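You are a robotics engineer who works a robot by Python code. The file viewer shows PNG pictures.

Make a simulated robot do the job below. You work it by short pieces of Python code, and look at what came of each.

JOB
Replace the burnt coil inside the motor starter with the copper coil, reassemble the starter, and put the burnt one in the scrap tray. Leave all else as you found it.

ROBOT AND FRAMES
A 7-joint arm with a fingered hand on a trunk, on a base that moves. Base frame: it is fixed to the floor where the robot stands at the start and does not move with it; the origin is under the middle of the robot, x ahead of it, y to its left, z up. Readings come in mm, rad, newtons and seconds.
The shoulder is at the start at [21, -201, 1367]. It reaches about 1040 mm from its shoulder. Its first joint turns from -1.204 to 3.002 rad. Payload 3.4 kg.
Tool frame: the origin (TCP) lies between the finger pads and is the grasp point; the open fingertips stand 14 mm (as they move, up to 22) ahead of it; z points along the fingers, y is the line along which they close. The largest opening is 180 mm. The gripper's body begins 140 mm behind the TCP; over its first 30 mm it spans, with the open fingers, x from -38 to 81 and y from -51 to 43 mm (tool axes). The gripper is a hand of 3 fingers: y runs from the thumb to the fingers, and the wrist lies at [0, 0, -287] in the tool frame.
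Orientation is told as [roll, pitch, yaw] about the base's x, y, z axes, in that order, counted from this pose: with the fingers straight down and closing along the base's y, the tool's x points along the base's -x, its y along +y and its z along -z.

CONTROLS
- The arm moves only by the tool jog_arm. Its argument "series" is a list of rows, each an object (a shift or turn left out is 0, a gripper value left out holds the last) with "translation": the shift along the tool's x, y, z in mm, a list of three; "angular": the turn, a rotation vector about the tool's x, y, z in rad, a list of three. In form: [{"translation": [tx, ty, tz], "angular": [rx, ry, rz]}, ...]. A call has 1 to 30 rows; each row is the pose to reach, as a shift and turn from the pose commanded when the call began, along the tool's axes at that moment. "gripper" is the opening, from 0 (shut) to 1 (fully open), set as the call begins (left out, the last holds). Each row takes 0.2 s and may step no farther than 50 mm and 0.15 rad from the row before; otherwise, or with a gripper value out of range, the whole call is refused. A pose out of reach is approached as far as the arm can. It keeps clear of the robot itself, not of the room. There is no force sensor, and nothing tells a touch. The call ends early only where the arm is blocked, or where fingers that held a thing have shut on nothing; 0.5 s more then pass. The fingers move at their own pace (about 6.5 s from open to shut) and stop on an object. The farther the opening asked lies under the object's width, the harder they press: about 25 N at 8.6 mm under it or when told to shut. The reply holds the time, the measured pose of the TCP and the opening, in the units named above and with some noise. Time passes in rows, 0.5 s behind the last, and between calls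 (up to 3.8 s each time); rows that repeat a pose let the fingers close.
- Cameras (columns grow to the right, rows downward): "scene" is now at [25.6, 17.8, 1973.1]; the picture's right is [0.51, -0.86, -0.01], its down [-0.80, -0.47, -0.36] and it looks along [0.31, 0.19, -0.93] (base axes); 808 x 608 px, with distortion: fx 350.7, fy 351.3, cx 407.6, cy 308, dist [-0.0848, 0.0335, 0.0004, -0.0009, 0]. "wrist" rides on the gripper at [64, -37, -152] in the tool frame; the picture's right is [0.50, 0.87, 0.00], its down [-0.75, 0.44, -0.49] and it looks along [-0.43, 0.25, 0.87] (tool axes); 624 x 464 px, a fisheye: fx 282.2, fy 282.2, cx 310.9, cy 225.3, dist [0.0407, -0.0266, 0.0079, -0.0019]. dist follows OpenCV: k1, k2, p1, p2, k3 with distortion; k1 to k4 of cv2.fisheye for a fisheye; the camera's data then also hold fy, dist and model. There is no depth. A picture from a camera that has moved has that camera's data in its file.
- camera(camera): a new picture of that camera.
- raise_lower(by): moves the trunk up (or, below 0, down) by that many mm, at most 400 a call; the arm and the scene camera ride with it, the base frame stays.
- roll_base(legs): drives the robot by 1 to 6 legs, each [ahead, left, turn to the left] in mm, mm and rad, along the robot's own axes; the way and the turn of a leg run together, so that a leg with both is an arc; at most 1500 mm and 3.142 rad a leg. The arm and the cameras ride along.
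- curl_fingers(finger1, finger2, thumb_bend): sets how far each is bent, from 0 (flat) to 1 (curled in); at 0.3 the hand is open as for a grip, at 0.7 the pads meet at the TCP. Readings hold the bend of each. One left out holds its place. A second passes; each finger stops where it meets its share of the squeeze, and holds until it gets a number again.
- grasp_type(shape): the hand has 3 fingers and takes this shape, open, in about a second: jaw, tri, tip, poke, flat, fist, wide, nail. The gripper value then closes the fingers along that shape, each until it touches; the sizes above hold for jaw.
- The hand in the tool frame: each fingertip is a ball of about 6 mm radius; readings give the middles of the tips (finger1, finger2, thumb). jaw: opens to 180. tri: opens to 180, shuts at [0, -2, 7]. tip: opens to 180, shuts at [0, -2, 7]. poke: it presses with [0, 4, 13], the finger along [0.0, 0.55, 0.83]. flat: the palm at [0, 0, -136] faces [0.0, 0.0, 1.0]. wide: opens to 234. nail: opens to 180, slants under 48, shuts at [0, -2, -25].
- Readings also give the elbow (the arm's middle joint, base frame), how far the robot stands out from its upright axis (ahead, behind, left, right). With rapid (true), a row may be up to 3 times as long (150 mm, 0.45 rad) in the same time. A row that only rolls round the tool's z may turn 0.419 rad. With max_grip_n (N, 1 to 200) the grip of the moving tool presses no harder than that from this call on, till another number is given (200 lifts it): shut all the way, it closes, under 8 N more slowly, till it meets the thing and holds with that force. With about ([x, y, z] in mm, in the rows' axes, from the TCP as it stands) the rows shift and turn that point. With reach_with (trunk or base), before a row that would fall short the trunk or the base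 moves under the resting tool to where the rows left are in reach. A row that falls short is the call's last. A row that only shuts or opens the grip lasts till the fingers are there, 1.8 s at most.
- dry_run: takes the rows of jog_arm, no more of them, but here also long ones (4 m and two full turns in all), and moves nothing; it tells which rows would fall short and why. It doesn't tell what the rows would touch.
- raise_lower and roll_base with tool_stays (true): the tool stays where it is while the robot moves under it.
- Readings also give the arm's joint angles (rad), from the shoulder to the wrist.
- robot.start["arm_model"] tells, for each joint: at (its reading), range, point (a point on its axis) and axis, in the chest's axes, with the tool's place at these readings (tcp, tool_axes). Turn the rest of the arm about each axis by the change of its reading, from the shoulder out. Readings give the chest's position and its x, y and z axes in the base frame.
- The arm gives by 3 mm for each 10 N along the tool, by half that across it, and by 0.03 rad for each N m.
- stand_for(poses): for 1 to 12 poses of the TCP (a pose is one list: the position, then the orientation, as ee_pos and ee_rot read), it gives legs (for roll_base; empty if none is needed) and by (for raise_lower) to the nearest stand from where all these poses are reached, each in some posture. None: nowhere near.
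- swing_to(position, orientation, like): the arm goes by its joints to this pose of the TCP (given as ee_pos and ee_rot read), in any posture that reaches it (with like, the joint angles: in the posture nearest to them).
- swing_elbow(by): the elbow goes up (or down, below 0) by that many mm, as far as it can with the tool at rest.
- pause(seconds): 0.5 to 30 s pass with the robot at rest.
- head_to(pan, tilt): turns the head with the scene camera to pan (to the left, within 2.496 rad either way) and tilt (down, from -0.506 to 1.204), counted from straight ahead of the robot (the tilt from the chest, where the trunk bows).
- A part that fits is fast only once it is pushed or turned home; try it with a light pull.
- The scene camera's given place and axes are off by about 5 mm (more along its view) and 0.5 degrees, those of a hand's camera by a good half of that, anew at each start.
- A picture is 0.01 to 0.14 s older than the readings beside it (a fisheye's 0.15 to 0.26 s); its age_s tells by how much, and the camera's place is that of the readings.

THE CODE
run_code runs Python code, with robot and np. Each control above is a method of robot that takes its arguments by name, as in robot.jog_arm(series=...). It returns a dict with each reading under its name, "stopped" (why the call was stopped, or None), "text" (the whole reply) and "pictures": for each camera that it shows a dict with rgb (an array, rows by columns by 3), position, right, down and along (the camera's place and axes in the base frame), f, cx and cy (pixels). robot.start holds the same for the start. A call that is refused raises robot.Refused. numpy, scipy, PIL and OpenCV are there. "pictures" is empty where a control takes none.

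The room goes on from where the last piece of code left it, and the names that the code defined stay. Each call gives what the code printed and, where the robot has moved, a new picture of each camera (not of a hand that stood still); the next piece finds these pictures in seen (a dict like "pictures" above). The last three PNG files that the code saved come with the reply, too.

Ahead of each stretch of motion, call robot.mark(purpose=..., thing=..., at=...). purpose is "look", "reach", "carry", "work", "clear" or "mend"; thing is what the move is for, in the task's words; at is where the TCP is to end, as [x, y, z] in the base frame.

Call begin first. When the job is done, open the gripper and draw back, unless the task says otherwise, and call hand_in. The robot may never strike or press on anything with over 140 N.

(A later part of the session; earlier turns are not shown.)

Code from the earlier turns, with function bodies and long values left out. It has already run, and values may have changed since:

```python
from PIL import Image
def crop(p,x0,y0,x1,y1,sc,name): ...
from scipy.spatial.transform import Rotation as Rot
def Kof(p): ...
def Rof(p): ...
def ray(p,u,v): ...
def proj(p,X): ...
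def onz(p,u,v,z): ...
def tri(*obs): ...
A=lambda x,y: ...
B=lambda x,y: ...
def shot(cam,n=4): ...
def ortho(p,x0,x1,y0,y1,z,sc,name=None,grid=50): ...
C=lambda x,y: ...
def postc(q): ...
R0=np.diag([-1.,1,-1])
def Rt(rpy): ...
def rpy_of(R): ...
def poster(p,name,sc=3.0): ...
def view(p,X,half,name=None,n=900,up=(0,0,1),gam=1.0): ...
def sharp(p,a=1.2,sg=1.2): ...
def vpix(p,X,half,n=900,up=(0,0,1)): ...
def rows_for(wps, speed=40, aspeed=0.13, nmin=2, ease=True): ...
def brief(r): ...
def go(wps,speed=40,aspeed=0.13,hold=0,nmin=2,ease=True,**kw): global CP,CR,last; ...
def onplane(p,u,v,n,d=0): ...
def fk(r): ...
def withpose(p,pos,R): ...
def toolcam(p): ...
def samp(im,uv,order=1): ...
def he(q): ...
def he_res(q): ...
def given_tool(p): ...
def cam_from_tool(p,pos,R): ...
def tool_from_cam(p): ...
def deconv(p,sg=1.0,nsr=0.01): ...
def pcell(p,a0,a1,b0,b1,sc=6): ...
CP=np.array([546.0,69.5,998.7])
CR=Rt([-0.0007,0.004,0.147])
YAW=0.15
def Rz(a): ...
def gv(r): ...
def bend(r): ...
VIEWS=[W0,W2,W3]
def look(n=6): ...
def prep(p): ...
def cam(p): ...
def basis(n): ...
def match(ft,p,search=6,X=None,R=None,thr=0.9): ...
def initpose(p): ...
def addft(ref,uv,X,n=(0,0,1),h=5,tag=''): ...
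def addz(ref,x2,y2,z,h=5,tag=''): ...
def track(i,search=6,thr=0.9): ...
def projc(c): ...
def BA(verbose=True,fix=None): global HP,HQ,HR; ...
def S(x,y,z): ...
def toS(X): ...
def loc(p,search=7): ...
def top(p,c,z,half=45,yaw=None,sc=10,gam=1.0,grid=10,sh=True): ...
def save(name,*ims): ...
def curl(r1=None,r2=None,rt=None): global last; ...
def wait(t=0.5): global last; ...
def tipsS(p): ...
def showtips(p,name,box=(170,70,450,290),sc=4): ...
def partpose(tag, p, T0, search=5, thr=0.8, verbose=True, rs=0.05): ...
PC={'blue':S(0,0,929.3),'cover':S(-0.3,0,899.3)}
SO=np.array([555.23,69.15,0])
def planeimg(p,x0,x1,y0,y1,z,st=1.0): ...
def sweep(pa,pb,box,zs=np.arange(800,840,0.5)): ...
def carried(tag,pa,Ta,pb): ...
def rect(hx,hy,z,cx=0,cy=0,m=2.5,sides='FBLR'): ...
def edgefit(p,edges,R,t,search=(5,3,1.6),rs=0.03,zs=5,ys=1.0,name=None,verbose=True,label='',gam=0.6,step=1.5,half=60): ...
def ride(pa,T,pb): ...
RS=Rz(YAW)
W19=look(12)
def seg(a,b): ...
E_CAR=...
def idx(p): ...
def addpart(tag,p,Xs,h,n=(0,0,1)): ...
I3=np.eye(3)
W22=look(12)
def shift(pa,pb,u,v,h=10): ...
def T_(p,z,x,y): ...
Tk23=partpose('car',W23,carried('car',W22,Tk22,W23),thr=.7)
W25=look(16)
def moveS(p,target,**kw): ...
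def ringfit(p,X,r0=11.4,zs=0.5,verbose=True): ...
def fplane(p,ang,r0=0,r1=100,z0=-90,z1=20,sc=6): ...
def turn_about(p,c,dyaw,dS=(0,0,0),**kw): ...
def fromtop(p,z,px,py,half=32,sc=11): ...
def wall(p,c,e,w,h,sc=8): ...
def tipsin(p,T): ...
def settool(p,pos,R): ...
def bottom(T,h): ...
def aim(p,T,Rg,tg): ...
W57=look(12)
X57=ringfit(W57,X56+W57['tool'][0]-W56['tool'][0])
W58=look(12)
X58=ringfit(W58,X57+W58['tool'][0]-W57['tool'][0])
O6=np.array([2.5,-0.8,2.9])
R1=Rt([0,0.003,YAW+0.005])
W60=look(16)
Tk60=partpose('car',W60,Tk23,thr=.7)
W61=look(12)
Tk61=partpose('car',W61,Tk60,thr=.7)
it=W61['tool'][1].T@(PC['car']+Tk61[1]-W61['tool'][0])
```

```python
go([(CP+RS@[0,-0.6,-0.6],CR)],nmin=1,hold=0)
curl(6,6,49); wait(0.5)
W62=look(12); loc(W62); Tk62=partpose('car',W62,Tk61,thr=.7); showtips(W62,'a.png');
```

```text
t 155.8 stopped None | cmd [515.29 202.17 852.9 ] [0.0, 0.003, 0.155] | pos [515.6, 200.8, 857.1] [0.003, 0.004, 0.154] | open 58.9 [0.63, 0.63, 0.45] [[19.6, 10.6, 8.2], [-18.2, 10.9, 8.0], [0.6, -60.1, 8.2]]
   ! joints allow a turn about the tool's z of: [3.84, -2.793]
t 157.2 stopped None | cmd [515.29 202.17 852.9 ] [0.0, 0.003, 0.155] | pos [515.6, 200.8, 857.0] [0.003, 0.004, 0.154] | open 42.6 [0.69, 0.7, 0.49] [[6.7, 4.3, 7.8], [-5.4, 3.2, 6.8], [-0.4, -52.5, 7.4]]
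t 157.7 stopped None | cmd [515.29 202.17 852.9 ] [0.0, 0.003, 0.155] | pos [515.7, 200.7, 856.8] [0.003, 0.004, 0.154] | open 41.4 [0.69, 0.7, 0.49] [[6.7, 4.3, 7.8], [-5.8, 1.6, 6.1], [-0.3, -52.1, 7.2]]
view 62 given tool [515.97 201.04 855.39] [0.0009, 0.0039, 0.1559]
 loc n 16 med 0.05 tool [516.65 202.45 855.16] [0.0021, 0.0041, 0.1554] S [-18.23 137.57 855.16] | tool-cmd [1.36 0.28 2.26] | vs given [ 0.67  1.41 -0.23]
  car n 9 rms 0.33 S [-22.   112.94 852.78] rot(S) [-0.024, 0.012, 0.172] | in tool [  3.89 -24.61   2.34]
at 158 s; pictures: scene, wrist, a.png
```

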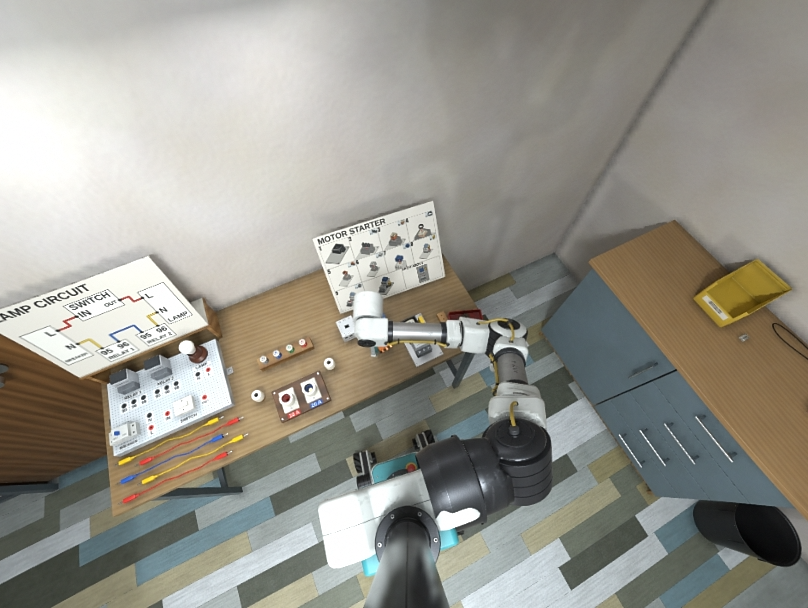

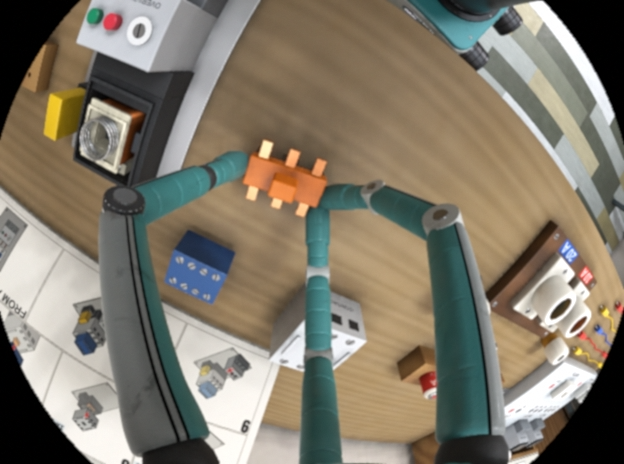

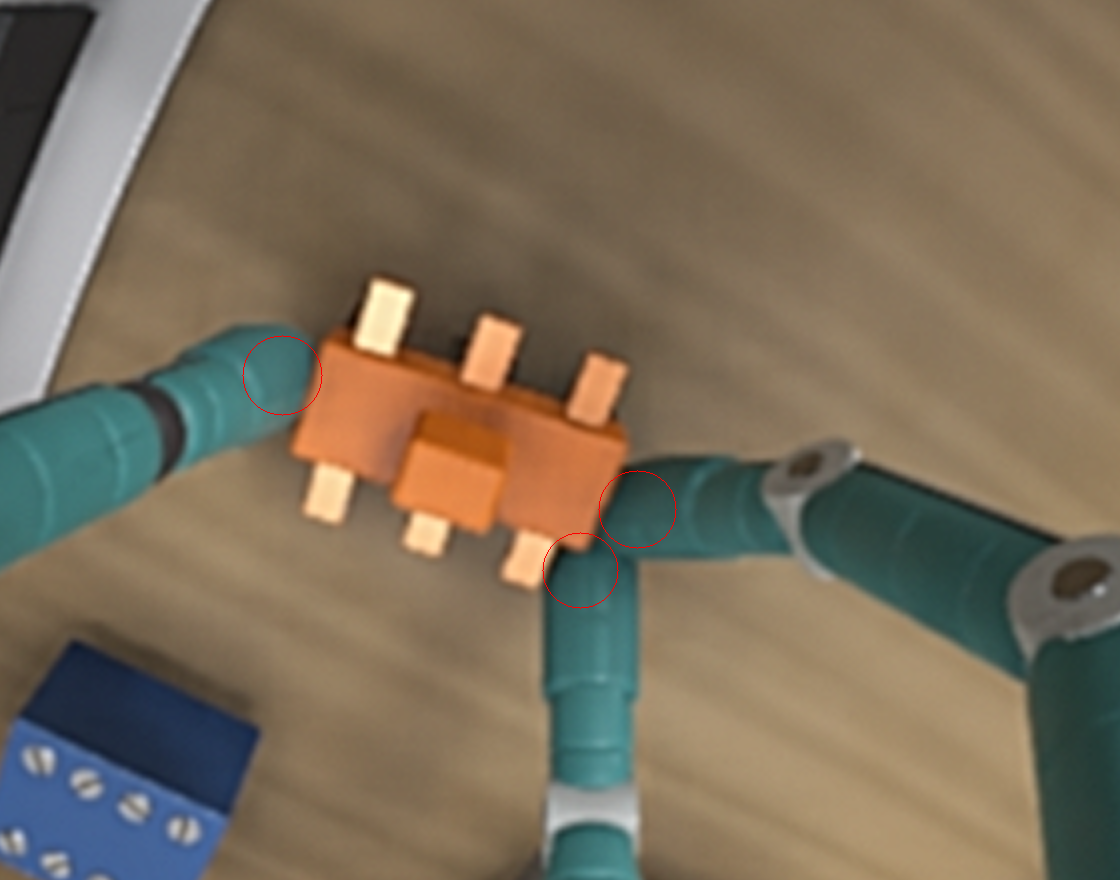

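```python
robot.mark(purpose="carry",thing="orange carrier of the motor starter",at=S(8,24,894).tolist())
go([(CP+[0,0,12],CR)],speed=4,hold=2)
W63=look(12); loc(W63); Tk63=partpose('car',W63,carried('car',W62,Tk62,W63),thr=.7); showtips(W63,'a.png');
```

```text
t 159.0 stopped None | cmd [515.29 202.17 864.9 ] [0.0, 0.003, 0.155] | pos [516.9, 201.5, 868.5] [0.003, 0.004, 0.154] | open 40.5 [0.7, 0.7, 0.51] [[4.8, 3.3, 8.3], [-6.2, 2.9, 7.1], [0.2, -51.9, 8.3]]
   ! joints allow a turn about the tool's z of: [3.84, -2.793]
view 63 given tool [516.61 201.24 867.54] [0.0015, 0.0019, 0.1568]
 loc n 19 med 0.07 tool [517.19 202.07 866.89] [0.0033, 0.0037, 0.1557] S [-17.75 137.11 866.89] | tool-cmd [ 1.9  -0.09  1.99] | vs given [ 0.58  0.83 -0.64]
  car n 9 rms 0.38 S [-20.67 112.47 863.14] rot(S) [-0.012, -0.006, 0.146] | in tool [  3.05 -24.64   3.68]
at 159 s; pictures: scene, wrist, a.png
```

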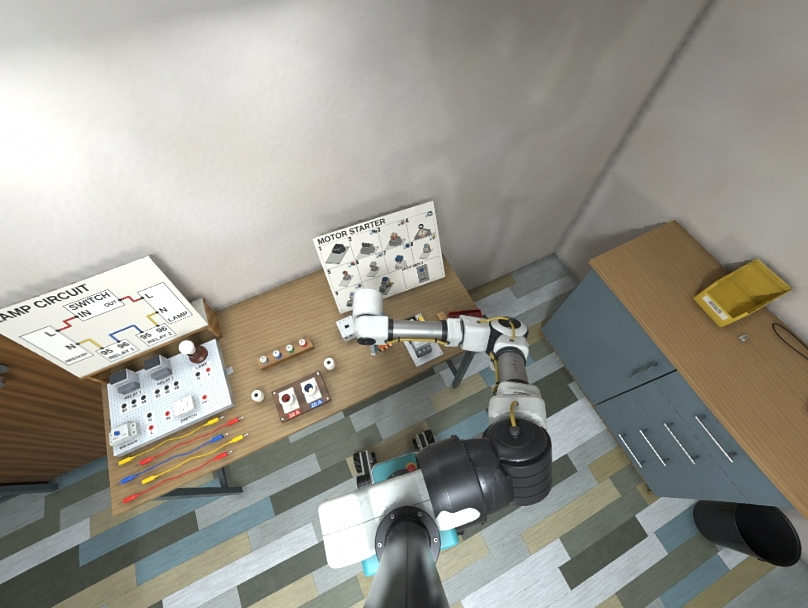

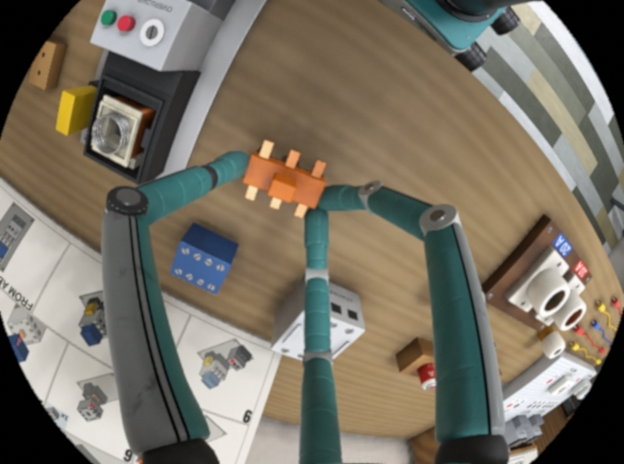

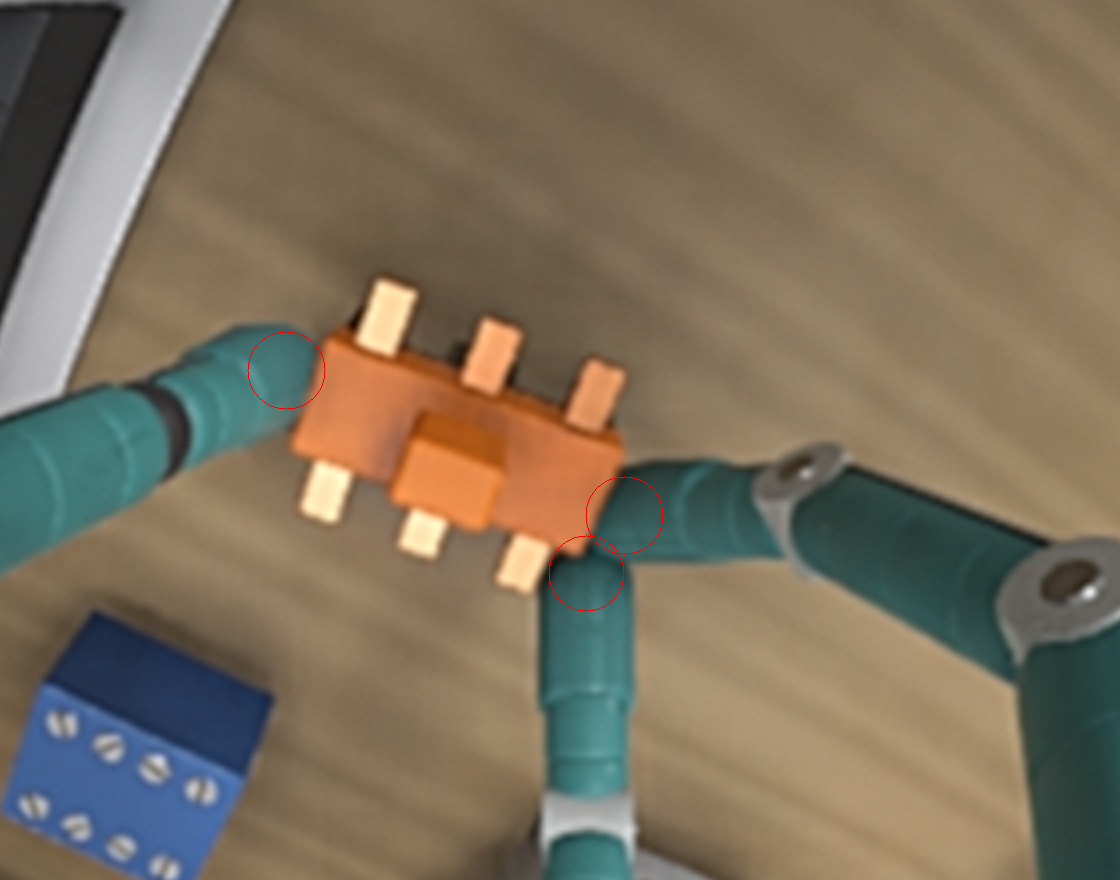

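```python
def absT(tag,T): return T[0]@RS,PC[tag]+T[1]
Ta=(Rz(0.146)@RS,PC['car']+Tk63[1])
p1,R1=aim(W63,Ta,RS,S(-0.3,0.6,914))
go([(CP+[2,-5,45],CR),(CP+[12,-45,64],Rz(-0.05)@CR),(p1+[0,6,13],R1),(p1,R1)],speed=17,hold=3)
W64=look(16); loc(W64); Tk64=partpose('car',W64,carried('car',W63,Tk63,W64),thr=.7); bottom(absT('car',Tk64),35)
Te=edgefit(W64,E_CAR,*absT('car',Tk64),search=(2,1.6,1.6),label='edges'); 
z=(PC['car']+Tk64[1])[2]
save('a.png',top(W64,SO,z,32,sc=11,gam=.7),top(W64,SO,z-35,32,sc=11,gam=.6))
```

```text
t 161.9 stopped None | cmd [555.76  94.45 915.76] [0.0, 0.003, 0.009] | pos [557.9, 93.5, 919.4] [0.005, 0.001, 0.01] | open 40.5 [0.7, 0.7, 0.51] [[4.8, 3.3, 8.3], [-6.2, 2.9, 7.1], [0.2, -51.9, 8.3]]
   ! joints allow a turn about the tool's z of: [3.665, -2.618]
view 64 given tool [558.75  94.39 919.43] [0.0042, -0.0012, 0.0087]
 loc n 43 med 0.04 tool [558.54  94.59 918.44] [0.0042, -0.0011, 0.0104] S [  7.07  24.66 918.44] | tool-cmd [2.78 0.14 2.68] | vs given [-0.21  0.19 -0.99]
  car n 8 rms 0.4 S [  1.67   0.64 912.18] rot(S) [-0.003, -0.034, -0.0] | in tool [  2.01 -24.56   6.16]
    bottom centre S [  2.85   0.53 877.2 ]
  edges n 82 / 104 mad 0.32 S [  0.42   0.87 914.62] rot(S) [-0.017, -0.039, -0.007] | in tool [  3.28 -24.5    3.71]
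at 162 s; pictures: scene, wrist, a.png
```

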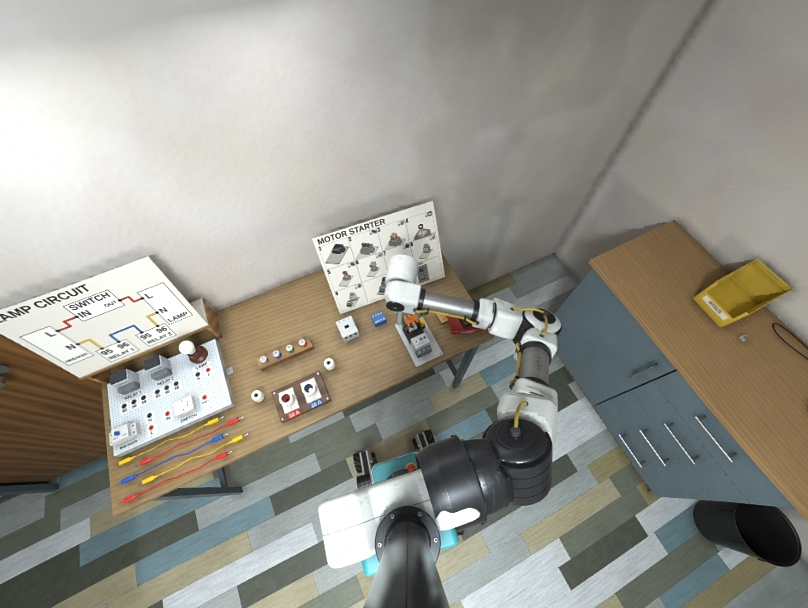

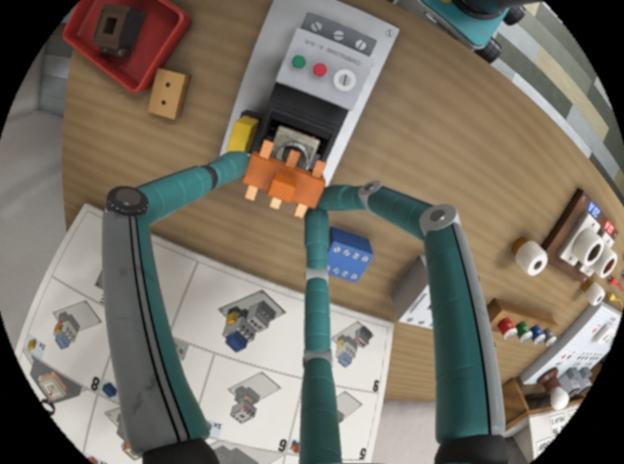

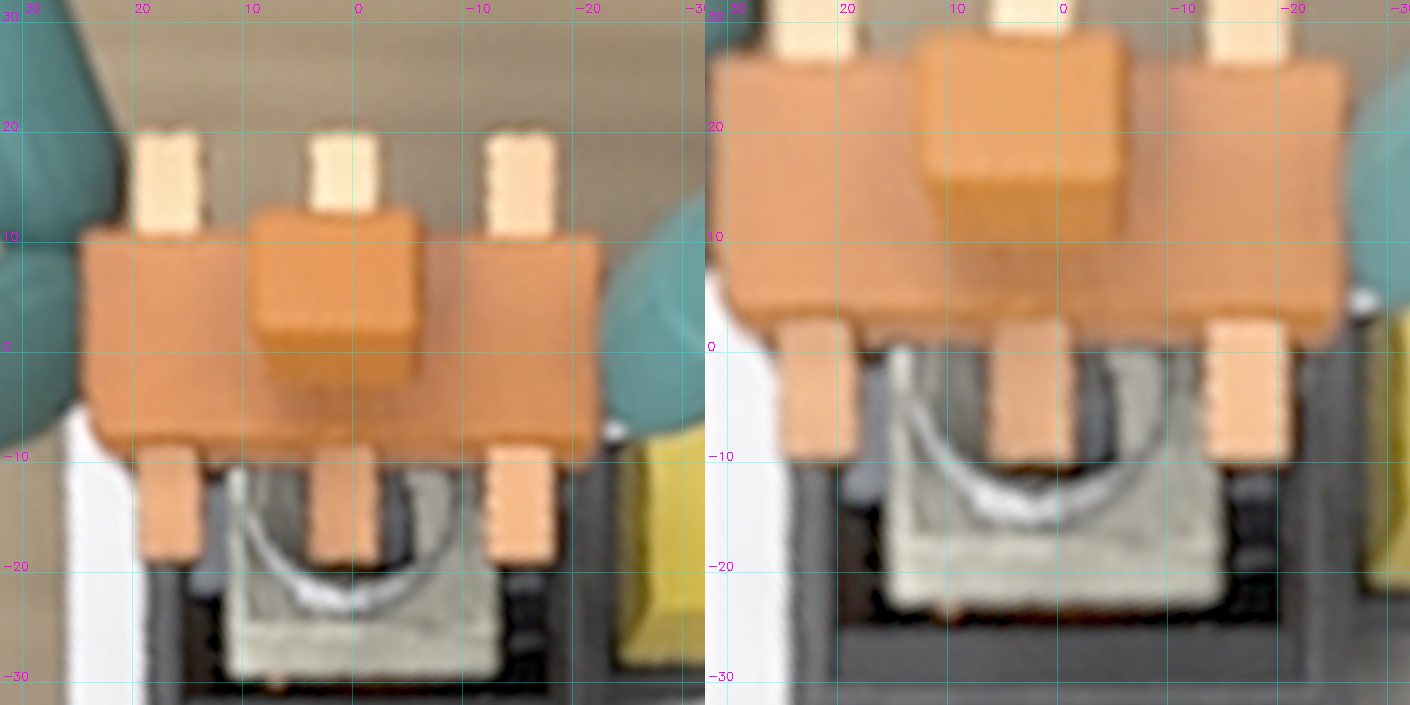

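```python
E_CO=rect(5,7,15.5,m=1.3,sides='FLR')+[seg((5,4,15.5),(5,6,15.5)),seg((5,-6,15.5),(5,-4,15.5))]+rect(9,23,0,sides='LR',m=1.5)+[seg((9,-12,0),(9,-8,0)),seg((9,-22,0),(9,-20,0)),seg((9,20,0),(9,22,0)),seg((9,10,0),(9,12,0))]+[seg((-9,y0,-10),(-9,y1,-10)) for y0,y1 in ((-11,-5),(6,12))]
ims=[];ims2=[]
for p,T,zt in ((W19,(I3,np.zeros(3)),3.1),(W61,Tk61,3.8),(W62,Tk62,2.35),(W63,Tk63,3.2),(W64,Tk64,3.2)):
    R,t=absT('car',T); o=p['pose'][0]; z=p['tool'][0][2]-zt; t=o+(t-o)*(z-o[2])/(t[2]-o[2]); yw=rpy_of(R@R0)[2]
    Te=edgefit(p,E_CO,Rz(yw),t,search=(1.8,1.4,1.4),zs=.1,rs=.1,label='orange edges',gam=1); bottom(Te,35)
    ims.append(top(p,Te[1],z,25,yaw=yw,sc=6,gam=.7,grid=5)); ims2.append(top(p,Te[1],z-35,25,yaw=yw,sc=6,gam=.5,grid=5))
Image.fromarray(np.vstack([np.hstack(ims),np.hstack(ims2)])).save('a.png')
for uv in [(283,184),(252,182)]: print(shift(W63,W64,*uv,11))
```

```text
orange edges n 48 / 50 mad 0.09 S [  0.09   0.66 891.55] rot(S) [-0.034, -0.01, -0.008] | in tool [  0.32 -24.94   3.06]
    bottom centre S [  0.44  -0.52 856.57]
  orange edges n 47 / 50 mad 0.18 S [-17.77 112.19 852.77] rot(S) [-0.033, -0.013, 0.001] | in tool [ -0.27 -25.73   3.78]
    bottom centre S [-17.32 111.04 817.79]
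  orange edges n 25 / 50 mad 0.12 S [-21.89 113.17 852.8 ] rot(S) [0.04, -0.014, 0.173] | in tool [  3.79 -24.38   2.32]
    bottom centre S [-21.53 114.62 817.83]
  orange edges n 27 / 50 mad 0.12 S [-20.73 113.05 863.68] rot(S) [-0.005, -0.045, 0.118] | in tool [  3.11 -24.06   3.14]
    bottom centre S [-19.14 112.96 828.72]
  orange edges n 27 / 50 mad 0.19 S [  0.31   0.83 915.23] rot(S) [0.049, -0.037, 0.007] | in tool [  3.39 -24.55   3.1 ]
    bottom centre S [  1.61   2.56 880.3 ]
[-0.01  0.31]
[0.13 0.18]
at 162 s; pictures: a.png
```

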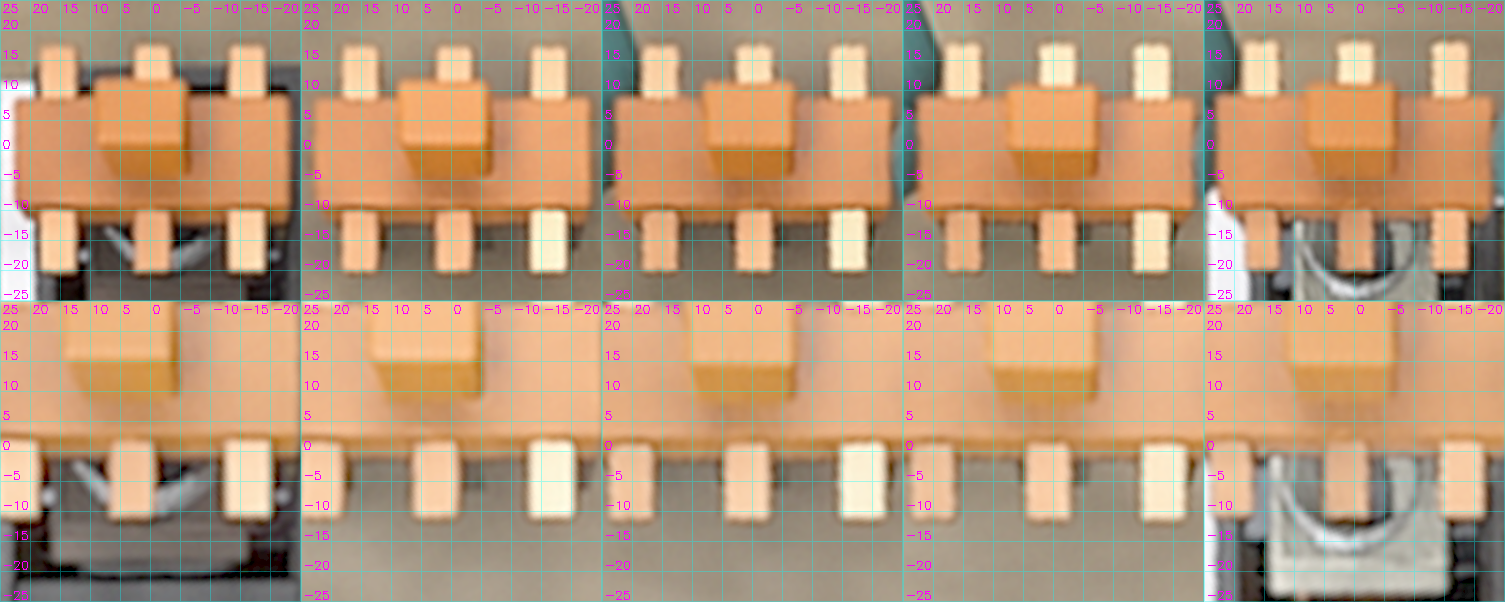

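```python
def carfix(p,T,zt):
    R,t=absT('car',T); o=p['pose'][0]; z=p['tool'][0][2]-zt; t=o+(t-o)*(z-o[2])/(t[2]-o[2]); print('   fixed depth S',toS(t)); bottom((R,t),35); return R,t
R,t=carfix(W64,Tk64,3.2)
p1,R1=aim(W64,(RS@Rot.from_rotvec([-0.003,-0.028,0]).as_matrix(),t),RS,S(-0.3,0.6,901.5))
go([(p1+[0,0,11],R1),(p1,R1)],speed=2.5,aspeed=0.02,hold=3)
W65=look(16); loc(W65); Tk65=partpose('car',W65,carried('car',W64,Tk64,W65),thr=.7); R,t=carfix(W65,Tk65,3.2)
Te=edgefit(W65,E_CO,RS,t,search=(1.8,1.4,1.4),zs=.1,rs=.1,label='orange edges',gam=1)
for uv in [(283,184),(252,182)]: print(shift(W64,W65,*uv,11))
save('a.png',top(W65,SO,t[2],32,sc=11,gam=.7),top(W65,SO,t[2]-35,32,sc=11,gam=.6))
```

```text
fixed depth S [  0.47   0.5  915.24]
    bottom centre S [  1.65   0.39 880.26]
t 164.0 stopped None | cmd [555.07  94.44 901.91] [-0.001, 0.031, 0.009] | pos [555.7, 93.3, 905.4] [0.005, 0.022, 0.009] | open 40.5 [0.7, 0.7, 0.51] [[4.8, 3.3, 8.3], [-6.2, 2.9, 7.1], [0.2, -51.9, 8.3]]
   ! joints allow a turn about the tool's z of: [3.665, -2.618]
view 65 given tool [556.39  94.36 903.58] [0.0005, 0.0231, 0.0098]
 loc n 34 med 0.06 tool [556.88  94.7  903.73] [0.0016, 0.0228, 0.0102] S [  5.45  25.02 903.73] | tool-cmd [1.8  0.27 1.82] | vs given [0.49 0.34 0.15]
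  car n 8 rms 0.59 S [ -0.62   1.12 898.99] rot(S) [-0.006, 0.01, 0.001] | in tool [  2.57 -24.52   4.76]
   fixed depth S [ -1.19   1.05 900.53]
    bottom centre S [ -1.55   0.85 865.53]
  orange edges n 29 / 50 mad 0.16 S [ -1.21   1.42 900.52] rot(S) [-0.018, -0.025, -0.015] | in tool [  3.23 -24.31   3.24]
[-0.17 -2.75]
[ 0.01 -0.11]
at 164 s; pictures: scene, wrist, a.png
```

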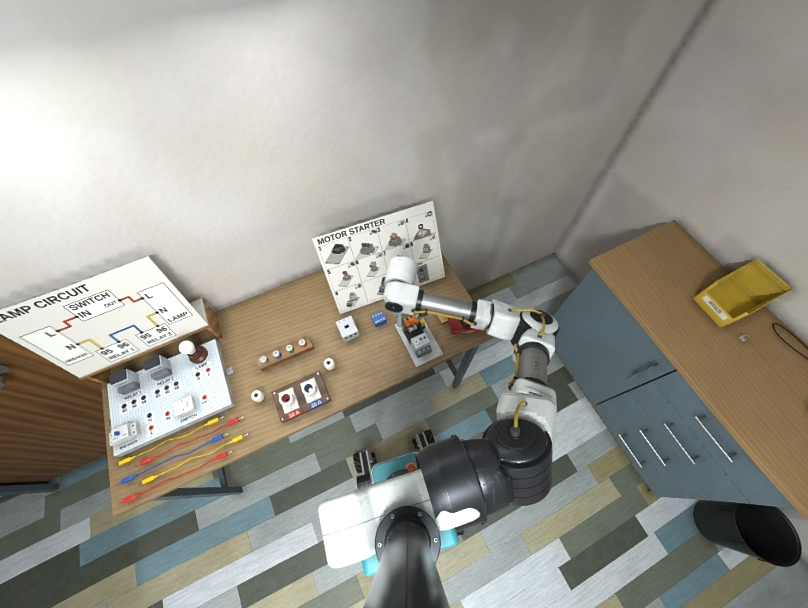

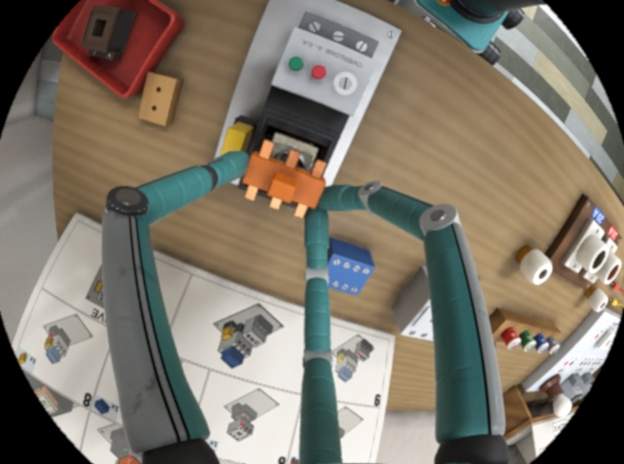

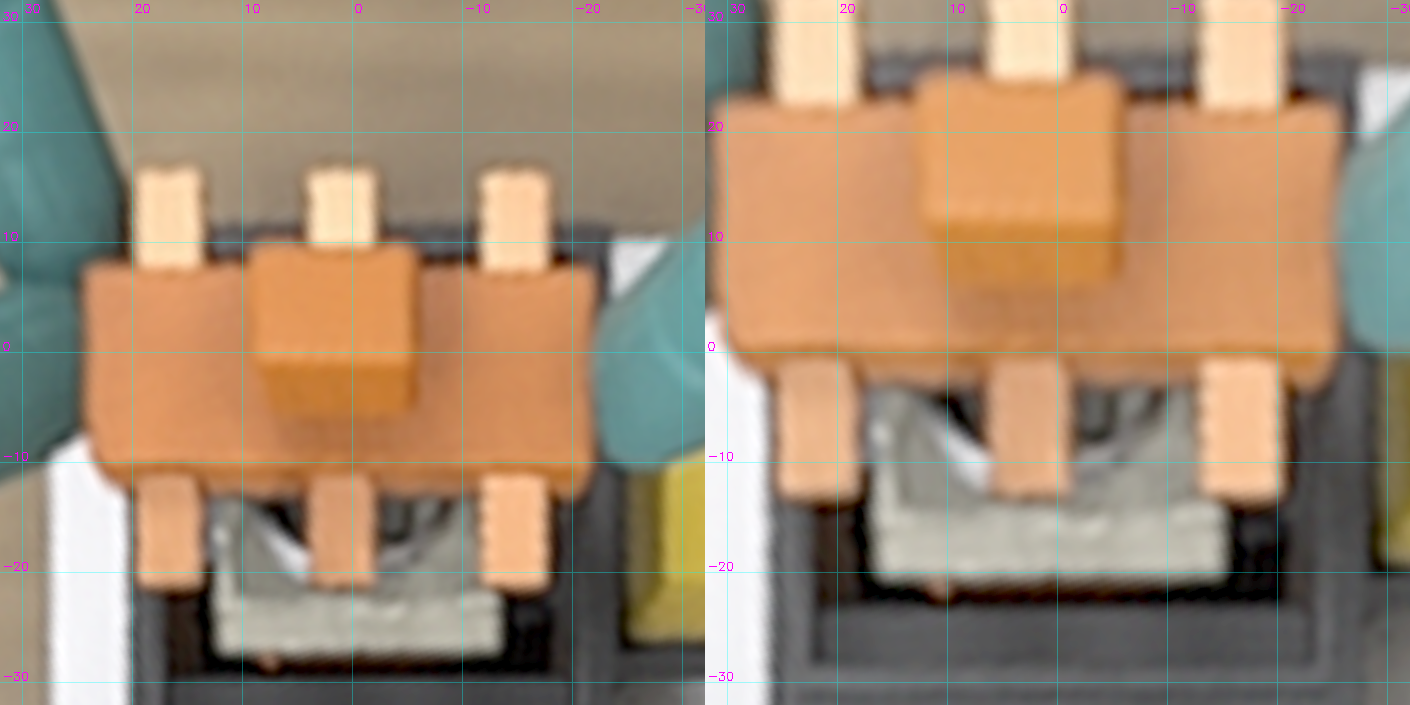

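```python
d=RS@[0.45,-0.25,0]
go([(CP+d+[0,0,-0.3],CR),(CP+d+[0,0,-4.5],CR)],speed=1,hold=2)
W66=look(16); loc(W66); Tk66=partpose('car',W66,carried('car',W65,Tk65,W66),thr=.7); R,t=carfix(W66,Tk66,3.2)
for uv in [(300,208),(252,182)]: print(shift(W65,W66,*uv,9))
save('a.png',showtips(W65,None,(225,120,345,240),6),showtips(W66,None,(225,120,345,240),6))
```

```text
t 165.7 stopped None | cmd [555.56  94.26 897.41] [-0.001, 0.031, 0.009] | pos [556.2, 93.0, 899.5] [0.005, 0.022, 0.009] | open 40.5 [0.7, 0.7, 0.51] [[4.8, 3.3, 8.3], [-6.2, 2.9, 7.1], [0.2, -51.9, 8.3]]
   ! joints allow a turn about the tool's z of: [3.665, -2.618]
view 66 given tool [557.56  92.53 900.42] [0.0002, 0.0223, 0.0115]
 loc n 34 med 0.05 tool [557.61  94.42 900.26] [0.0019, 0.0225, 0.0103] S [  6.13  24.63 900.26] | tool-cmd [2.05 0.16 2.85] | vs given [ 0.05  1.89 -0.16]
  car n 8 rms 0.66 S [ -0.29   0.74 896.56] rot(S) [-0.004, 0.014, -0.001] | in tool [  2.94 -24.56   3.72]
   fixed depth S [ -0.47   0.72 897.06]
    bottom centre S [ -0.97   0.58 862.06]
[-0.05  0.24]
[-0.05  0.06]
at 166 s; pictures: scene, wrist, a.png
```

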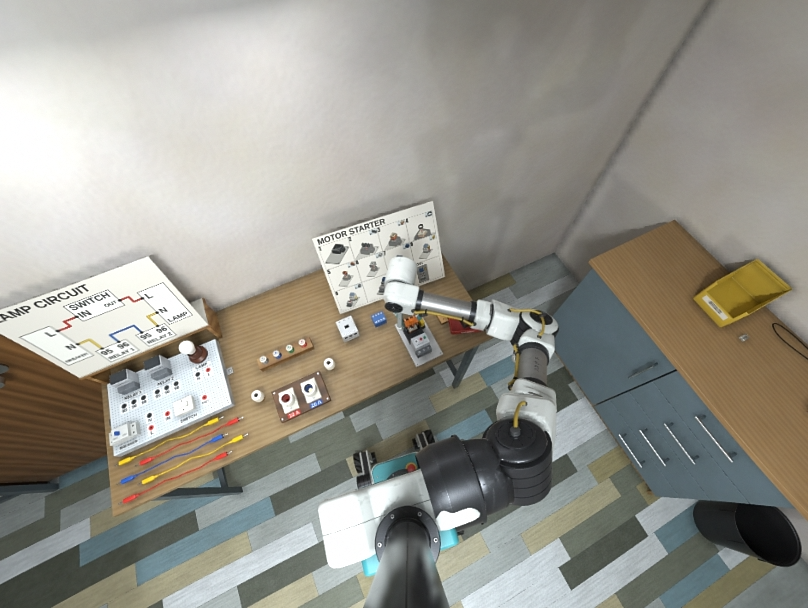

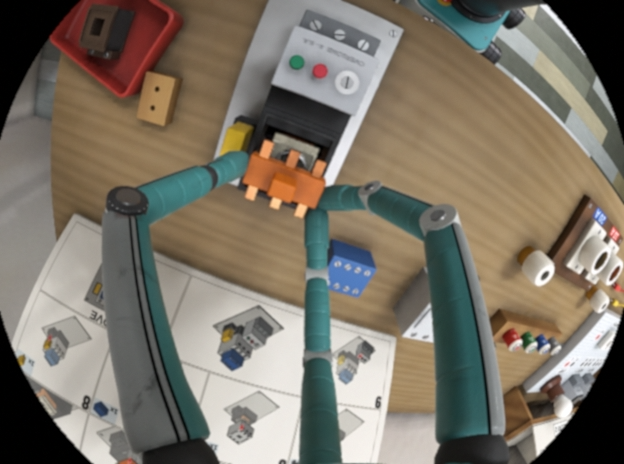

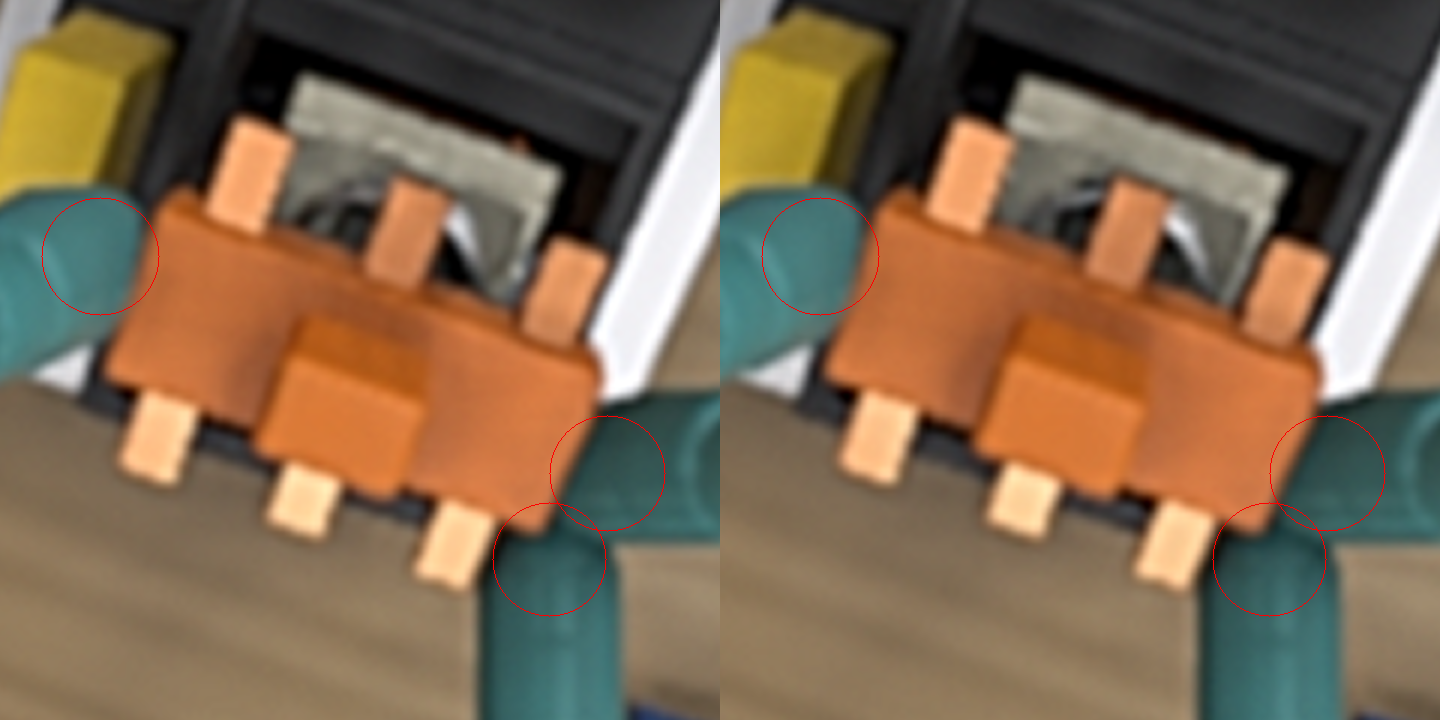

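```python
go([(CP+[0,0,-2.8],CR)],speed=1.2,hold=2)
W67=look(16); loc(W67); Tk67=partpose('car',W67,carried('car',W66,Tk66,W67),thr=.7); R,t=carfix(W67,Tk67,3.2)
sh=[shift(W66,W67,*uv,9) for uv in [(300,208),(252,182)]]; print(sh)
if W66['tool'][0][2]-W67['tool'][0][2]>2.2 and np.abs(sh).max()<0.5:
    go([(CP+[0,0,891.0-t[2]],CR)],speed=1.2,hold=2)
    W68=look(16); loc(W68); Tk68=partpose('car',W68,carried('car',W67,Tk67,W68),thr=.7); R,t=carfix(W68,Tk68,3.2)
    print([shift(W67,W68,*uv,9) for uv in [(300,208),(252,182)]])
save('a.png',showtips(W66,None,(225,120,345,240),6),showtips(VIEWS[-1],None,(225,120,345,240),6))
```

```text
t 167.0 stopped None | cmd [555.56  94.26 894.61] [-0.001, 0.031, 0.009] | pos [556.5, 91.2, 897.0] [0.005, 0.022, 0.009] | open 40.3 [0.7, 0.7, 0.51] [[4.8, 3.3, 8.3], [-6.2, 2.9, 7.1], [0.2, -51.9, 8.3]]
   ! joints allow a turn about the tool's z of: [3.665, -2.618]
view 67 given tool [556.61  92.91 896.8 ] [0.0009, 0.0231, 0.0095]
 loc n 34 med 0.06 tool [557.79  94.01 896.3 ] [0.0016, 0.0231, 0.0102] S [  6.25  24.2  896.3 ] | tool-cmd [ 2.24 -0.24  1.7 ] | vs given [ 1.18  1.1  -0.49]
  car n 8 rms 0.83 S [ -0.38   0.35 893.56] rot(S) [-0.003, 0.017, -0.002] | in tool [  3.17 -24.54   2.78]
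   fixed depth S [ -0.21   0.37 893.1 ]
    bottom centre S [ -0.79   0.26 858.11]
[array([-0.1 ,  0.26], dtype=float32), array([-0.08,  0.11], dtype=float32)]
t 168.1 stopped None | cmd [555.56  94.26 892.5 ] [-0.001, 0.031, 0.009] | pos [558.1, 91.3, 896.3] [0.003, 0.022, 0.009] | open 40.3 [0.7, 0.7, 0.51] [[4.8, 3.3, 8.3], [-6.2, 2.9, 7.1], [0.2, -51.9, 8.3]]
   ! joints allow a turn about the tool's z of: [3.665, -2.618]
view 68 given tool [556.41  92.53 894.77] [-0.0008, 0.0209, 0.0105]
 loc n 34 med 0.05 tool [557.79  93.28 894.85] [0.0012, 0.0224, 0.0102] S [  6.13  23.48 894.85] | tool-cmd [ 2.23 -0.97  2.34] | vs given [1.38 0.76 0.08]
  car n 7 rms 0.58 S [  0.15  -0.41 890.3 ] rot(S) [-0.011, 0.002, 0.003] | in tool [  2.5  -24.5    4.58]
   fixed depth S [ -0.35  -0.47 891.65]
    bottom centre S [ -0.43  -0.88 856.65]
[array([0.13, 0.13], dtype=float32), array([-0.2 ,  0.36], dtype=float32)]
at 168 s; pictures: scene, wrist, a.png
```

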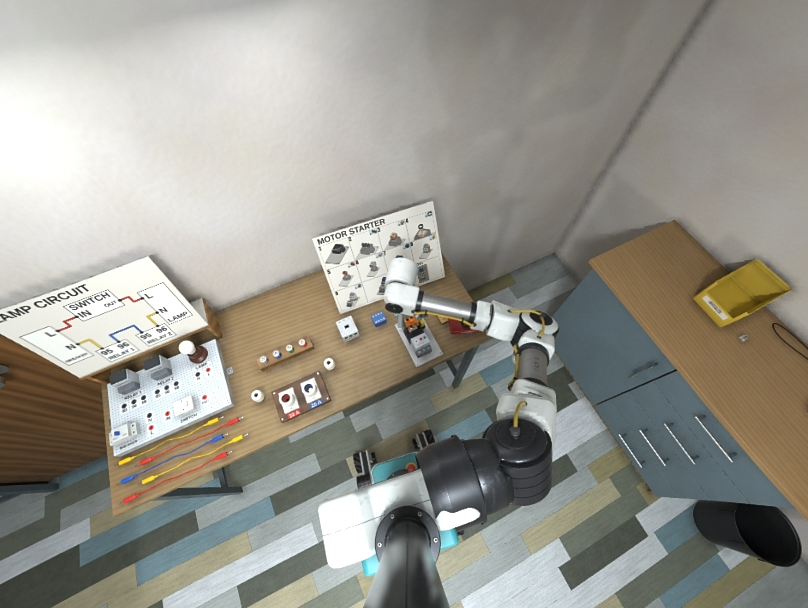

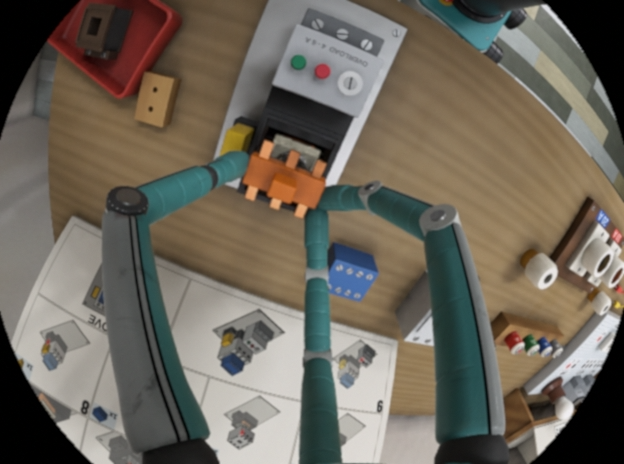

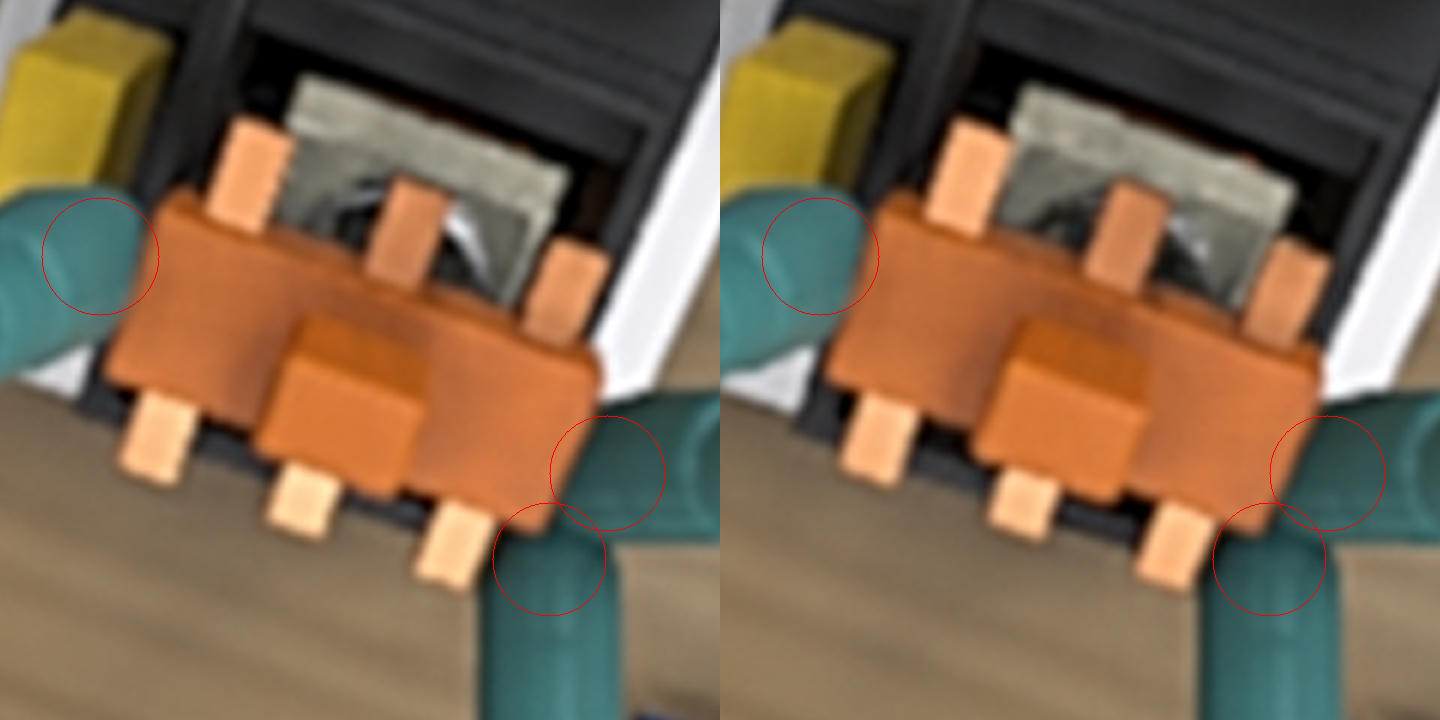

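```python
robot.mark(purpose="clear",thing="orange carrier of the motor starter",at=S(6,24,935).tolist())
curl(52,52,59)
W69=look(12); loc(W69); Tk69=partpose('car',W69,(I3,np.zeros(3)),thr=.7)
go([(CP+[0,0,40],Rt([0,0.003,0.06]))],speed=14,hold=2)
W70=look(16); loc(W70); Tk70=partpose('car',W70,Tk69,thr=.7)
save('a.png',top(W69,SO,907,32,sc=7.5,gam=.7),top(W70,SO,907,32,sc=7.5,gam=.7),top(W19,SO,907,32,sc=7.5,gam=.7))
save('b.png',top(W69,SO,891.5,32,sc=7.5,gam=.7),top(W70,SO,891.5,32,sc=7.5,gam=.7),top(W19,SO,891.5,32,sc=7.5,gam=.7))
```

```text
t 169.7 stopped None | cmd [555.56  94.26 892.5 ] [-0.001, 0.031, 0.009] | pos [558.4, 91.5, 896.2] [0.003, 0.022, 0.009] | open 60.6 [0.62, 0.61, 0.46] [[20.2, 11.5, 9.4], [-24.0, 14.1, 8.6], [-0.7, -61.3, 8.1]]
view 69 given tool [556.71  92.9  894.66] [-0.0009, 0.0209, 0.0106]
 loc n 34 med 0.05 tool [558.06  93.51 894.62] [0.0008, 0.0225, 0.01] S [  6.44  23.66 894.62] | tool-cmd [ 2.5  -0.75  2.11] | vs given [ 1.35  0.6  -0.05]
  car n 8 rms 0.55 S [ -0.03  -0.34 890.6 ] rot(S) [-0.014, -0.003, 0.008] | in tool [  2.97 -24.67   4.06]
t 171.5 stopped None | cmd [555.56  94.26 932.5 ] [-0.0, 0.003, 0.06] | pos [557.0, 91.8, 935.6] [-0.003, 0.004, 0.064] | open 83.4 [0.49, 0.49, 0.46] [[45.7, 26.0, 8.3], [-45.8, 27.2, 7.5], [-0.7, -61.3, 8.1]]
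   ! joints allow a turn about the tool's z of: [3.665, -2.618]
view 70 given tool [555.6   92.88 934.42] [-0.0029, 0.0043, 0.0661]
 loc n 47 med 0.05 tool [557.65  94.15 934.77] [-0.0022, 0.0027, 0.0666] S [  6.13  24.36 934.77] | tool-cmd [ 2.1  -0.1   2.27] | vs given [2.06 1.28 0.35]
  car n 6 rms 0.16 S [  0.49  -0.44 889.41] rot(S) [-0.001, 0.005, 0.005] | in tool [  3.44 -25.09  45.42]
at 171 s; pictures: scene, wrist, a.png, b.png
```

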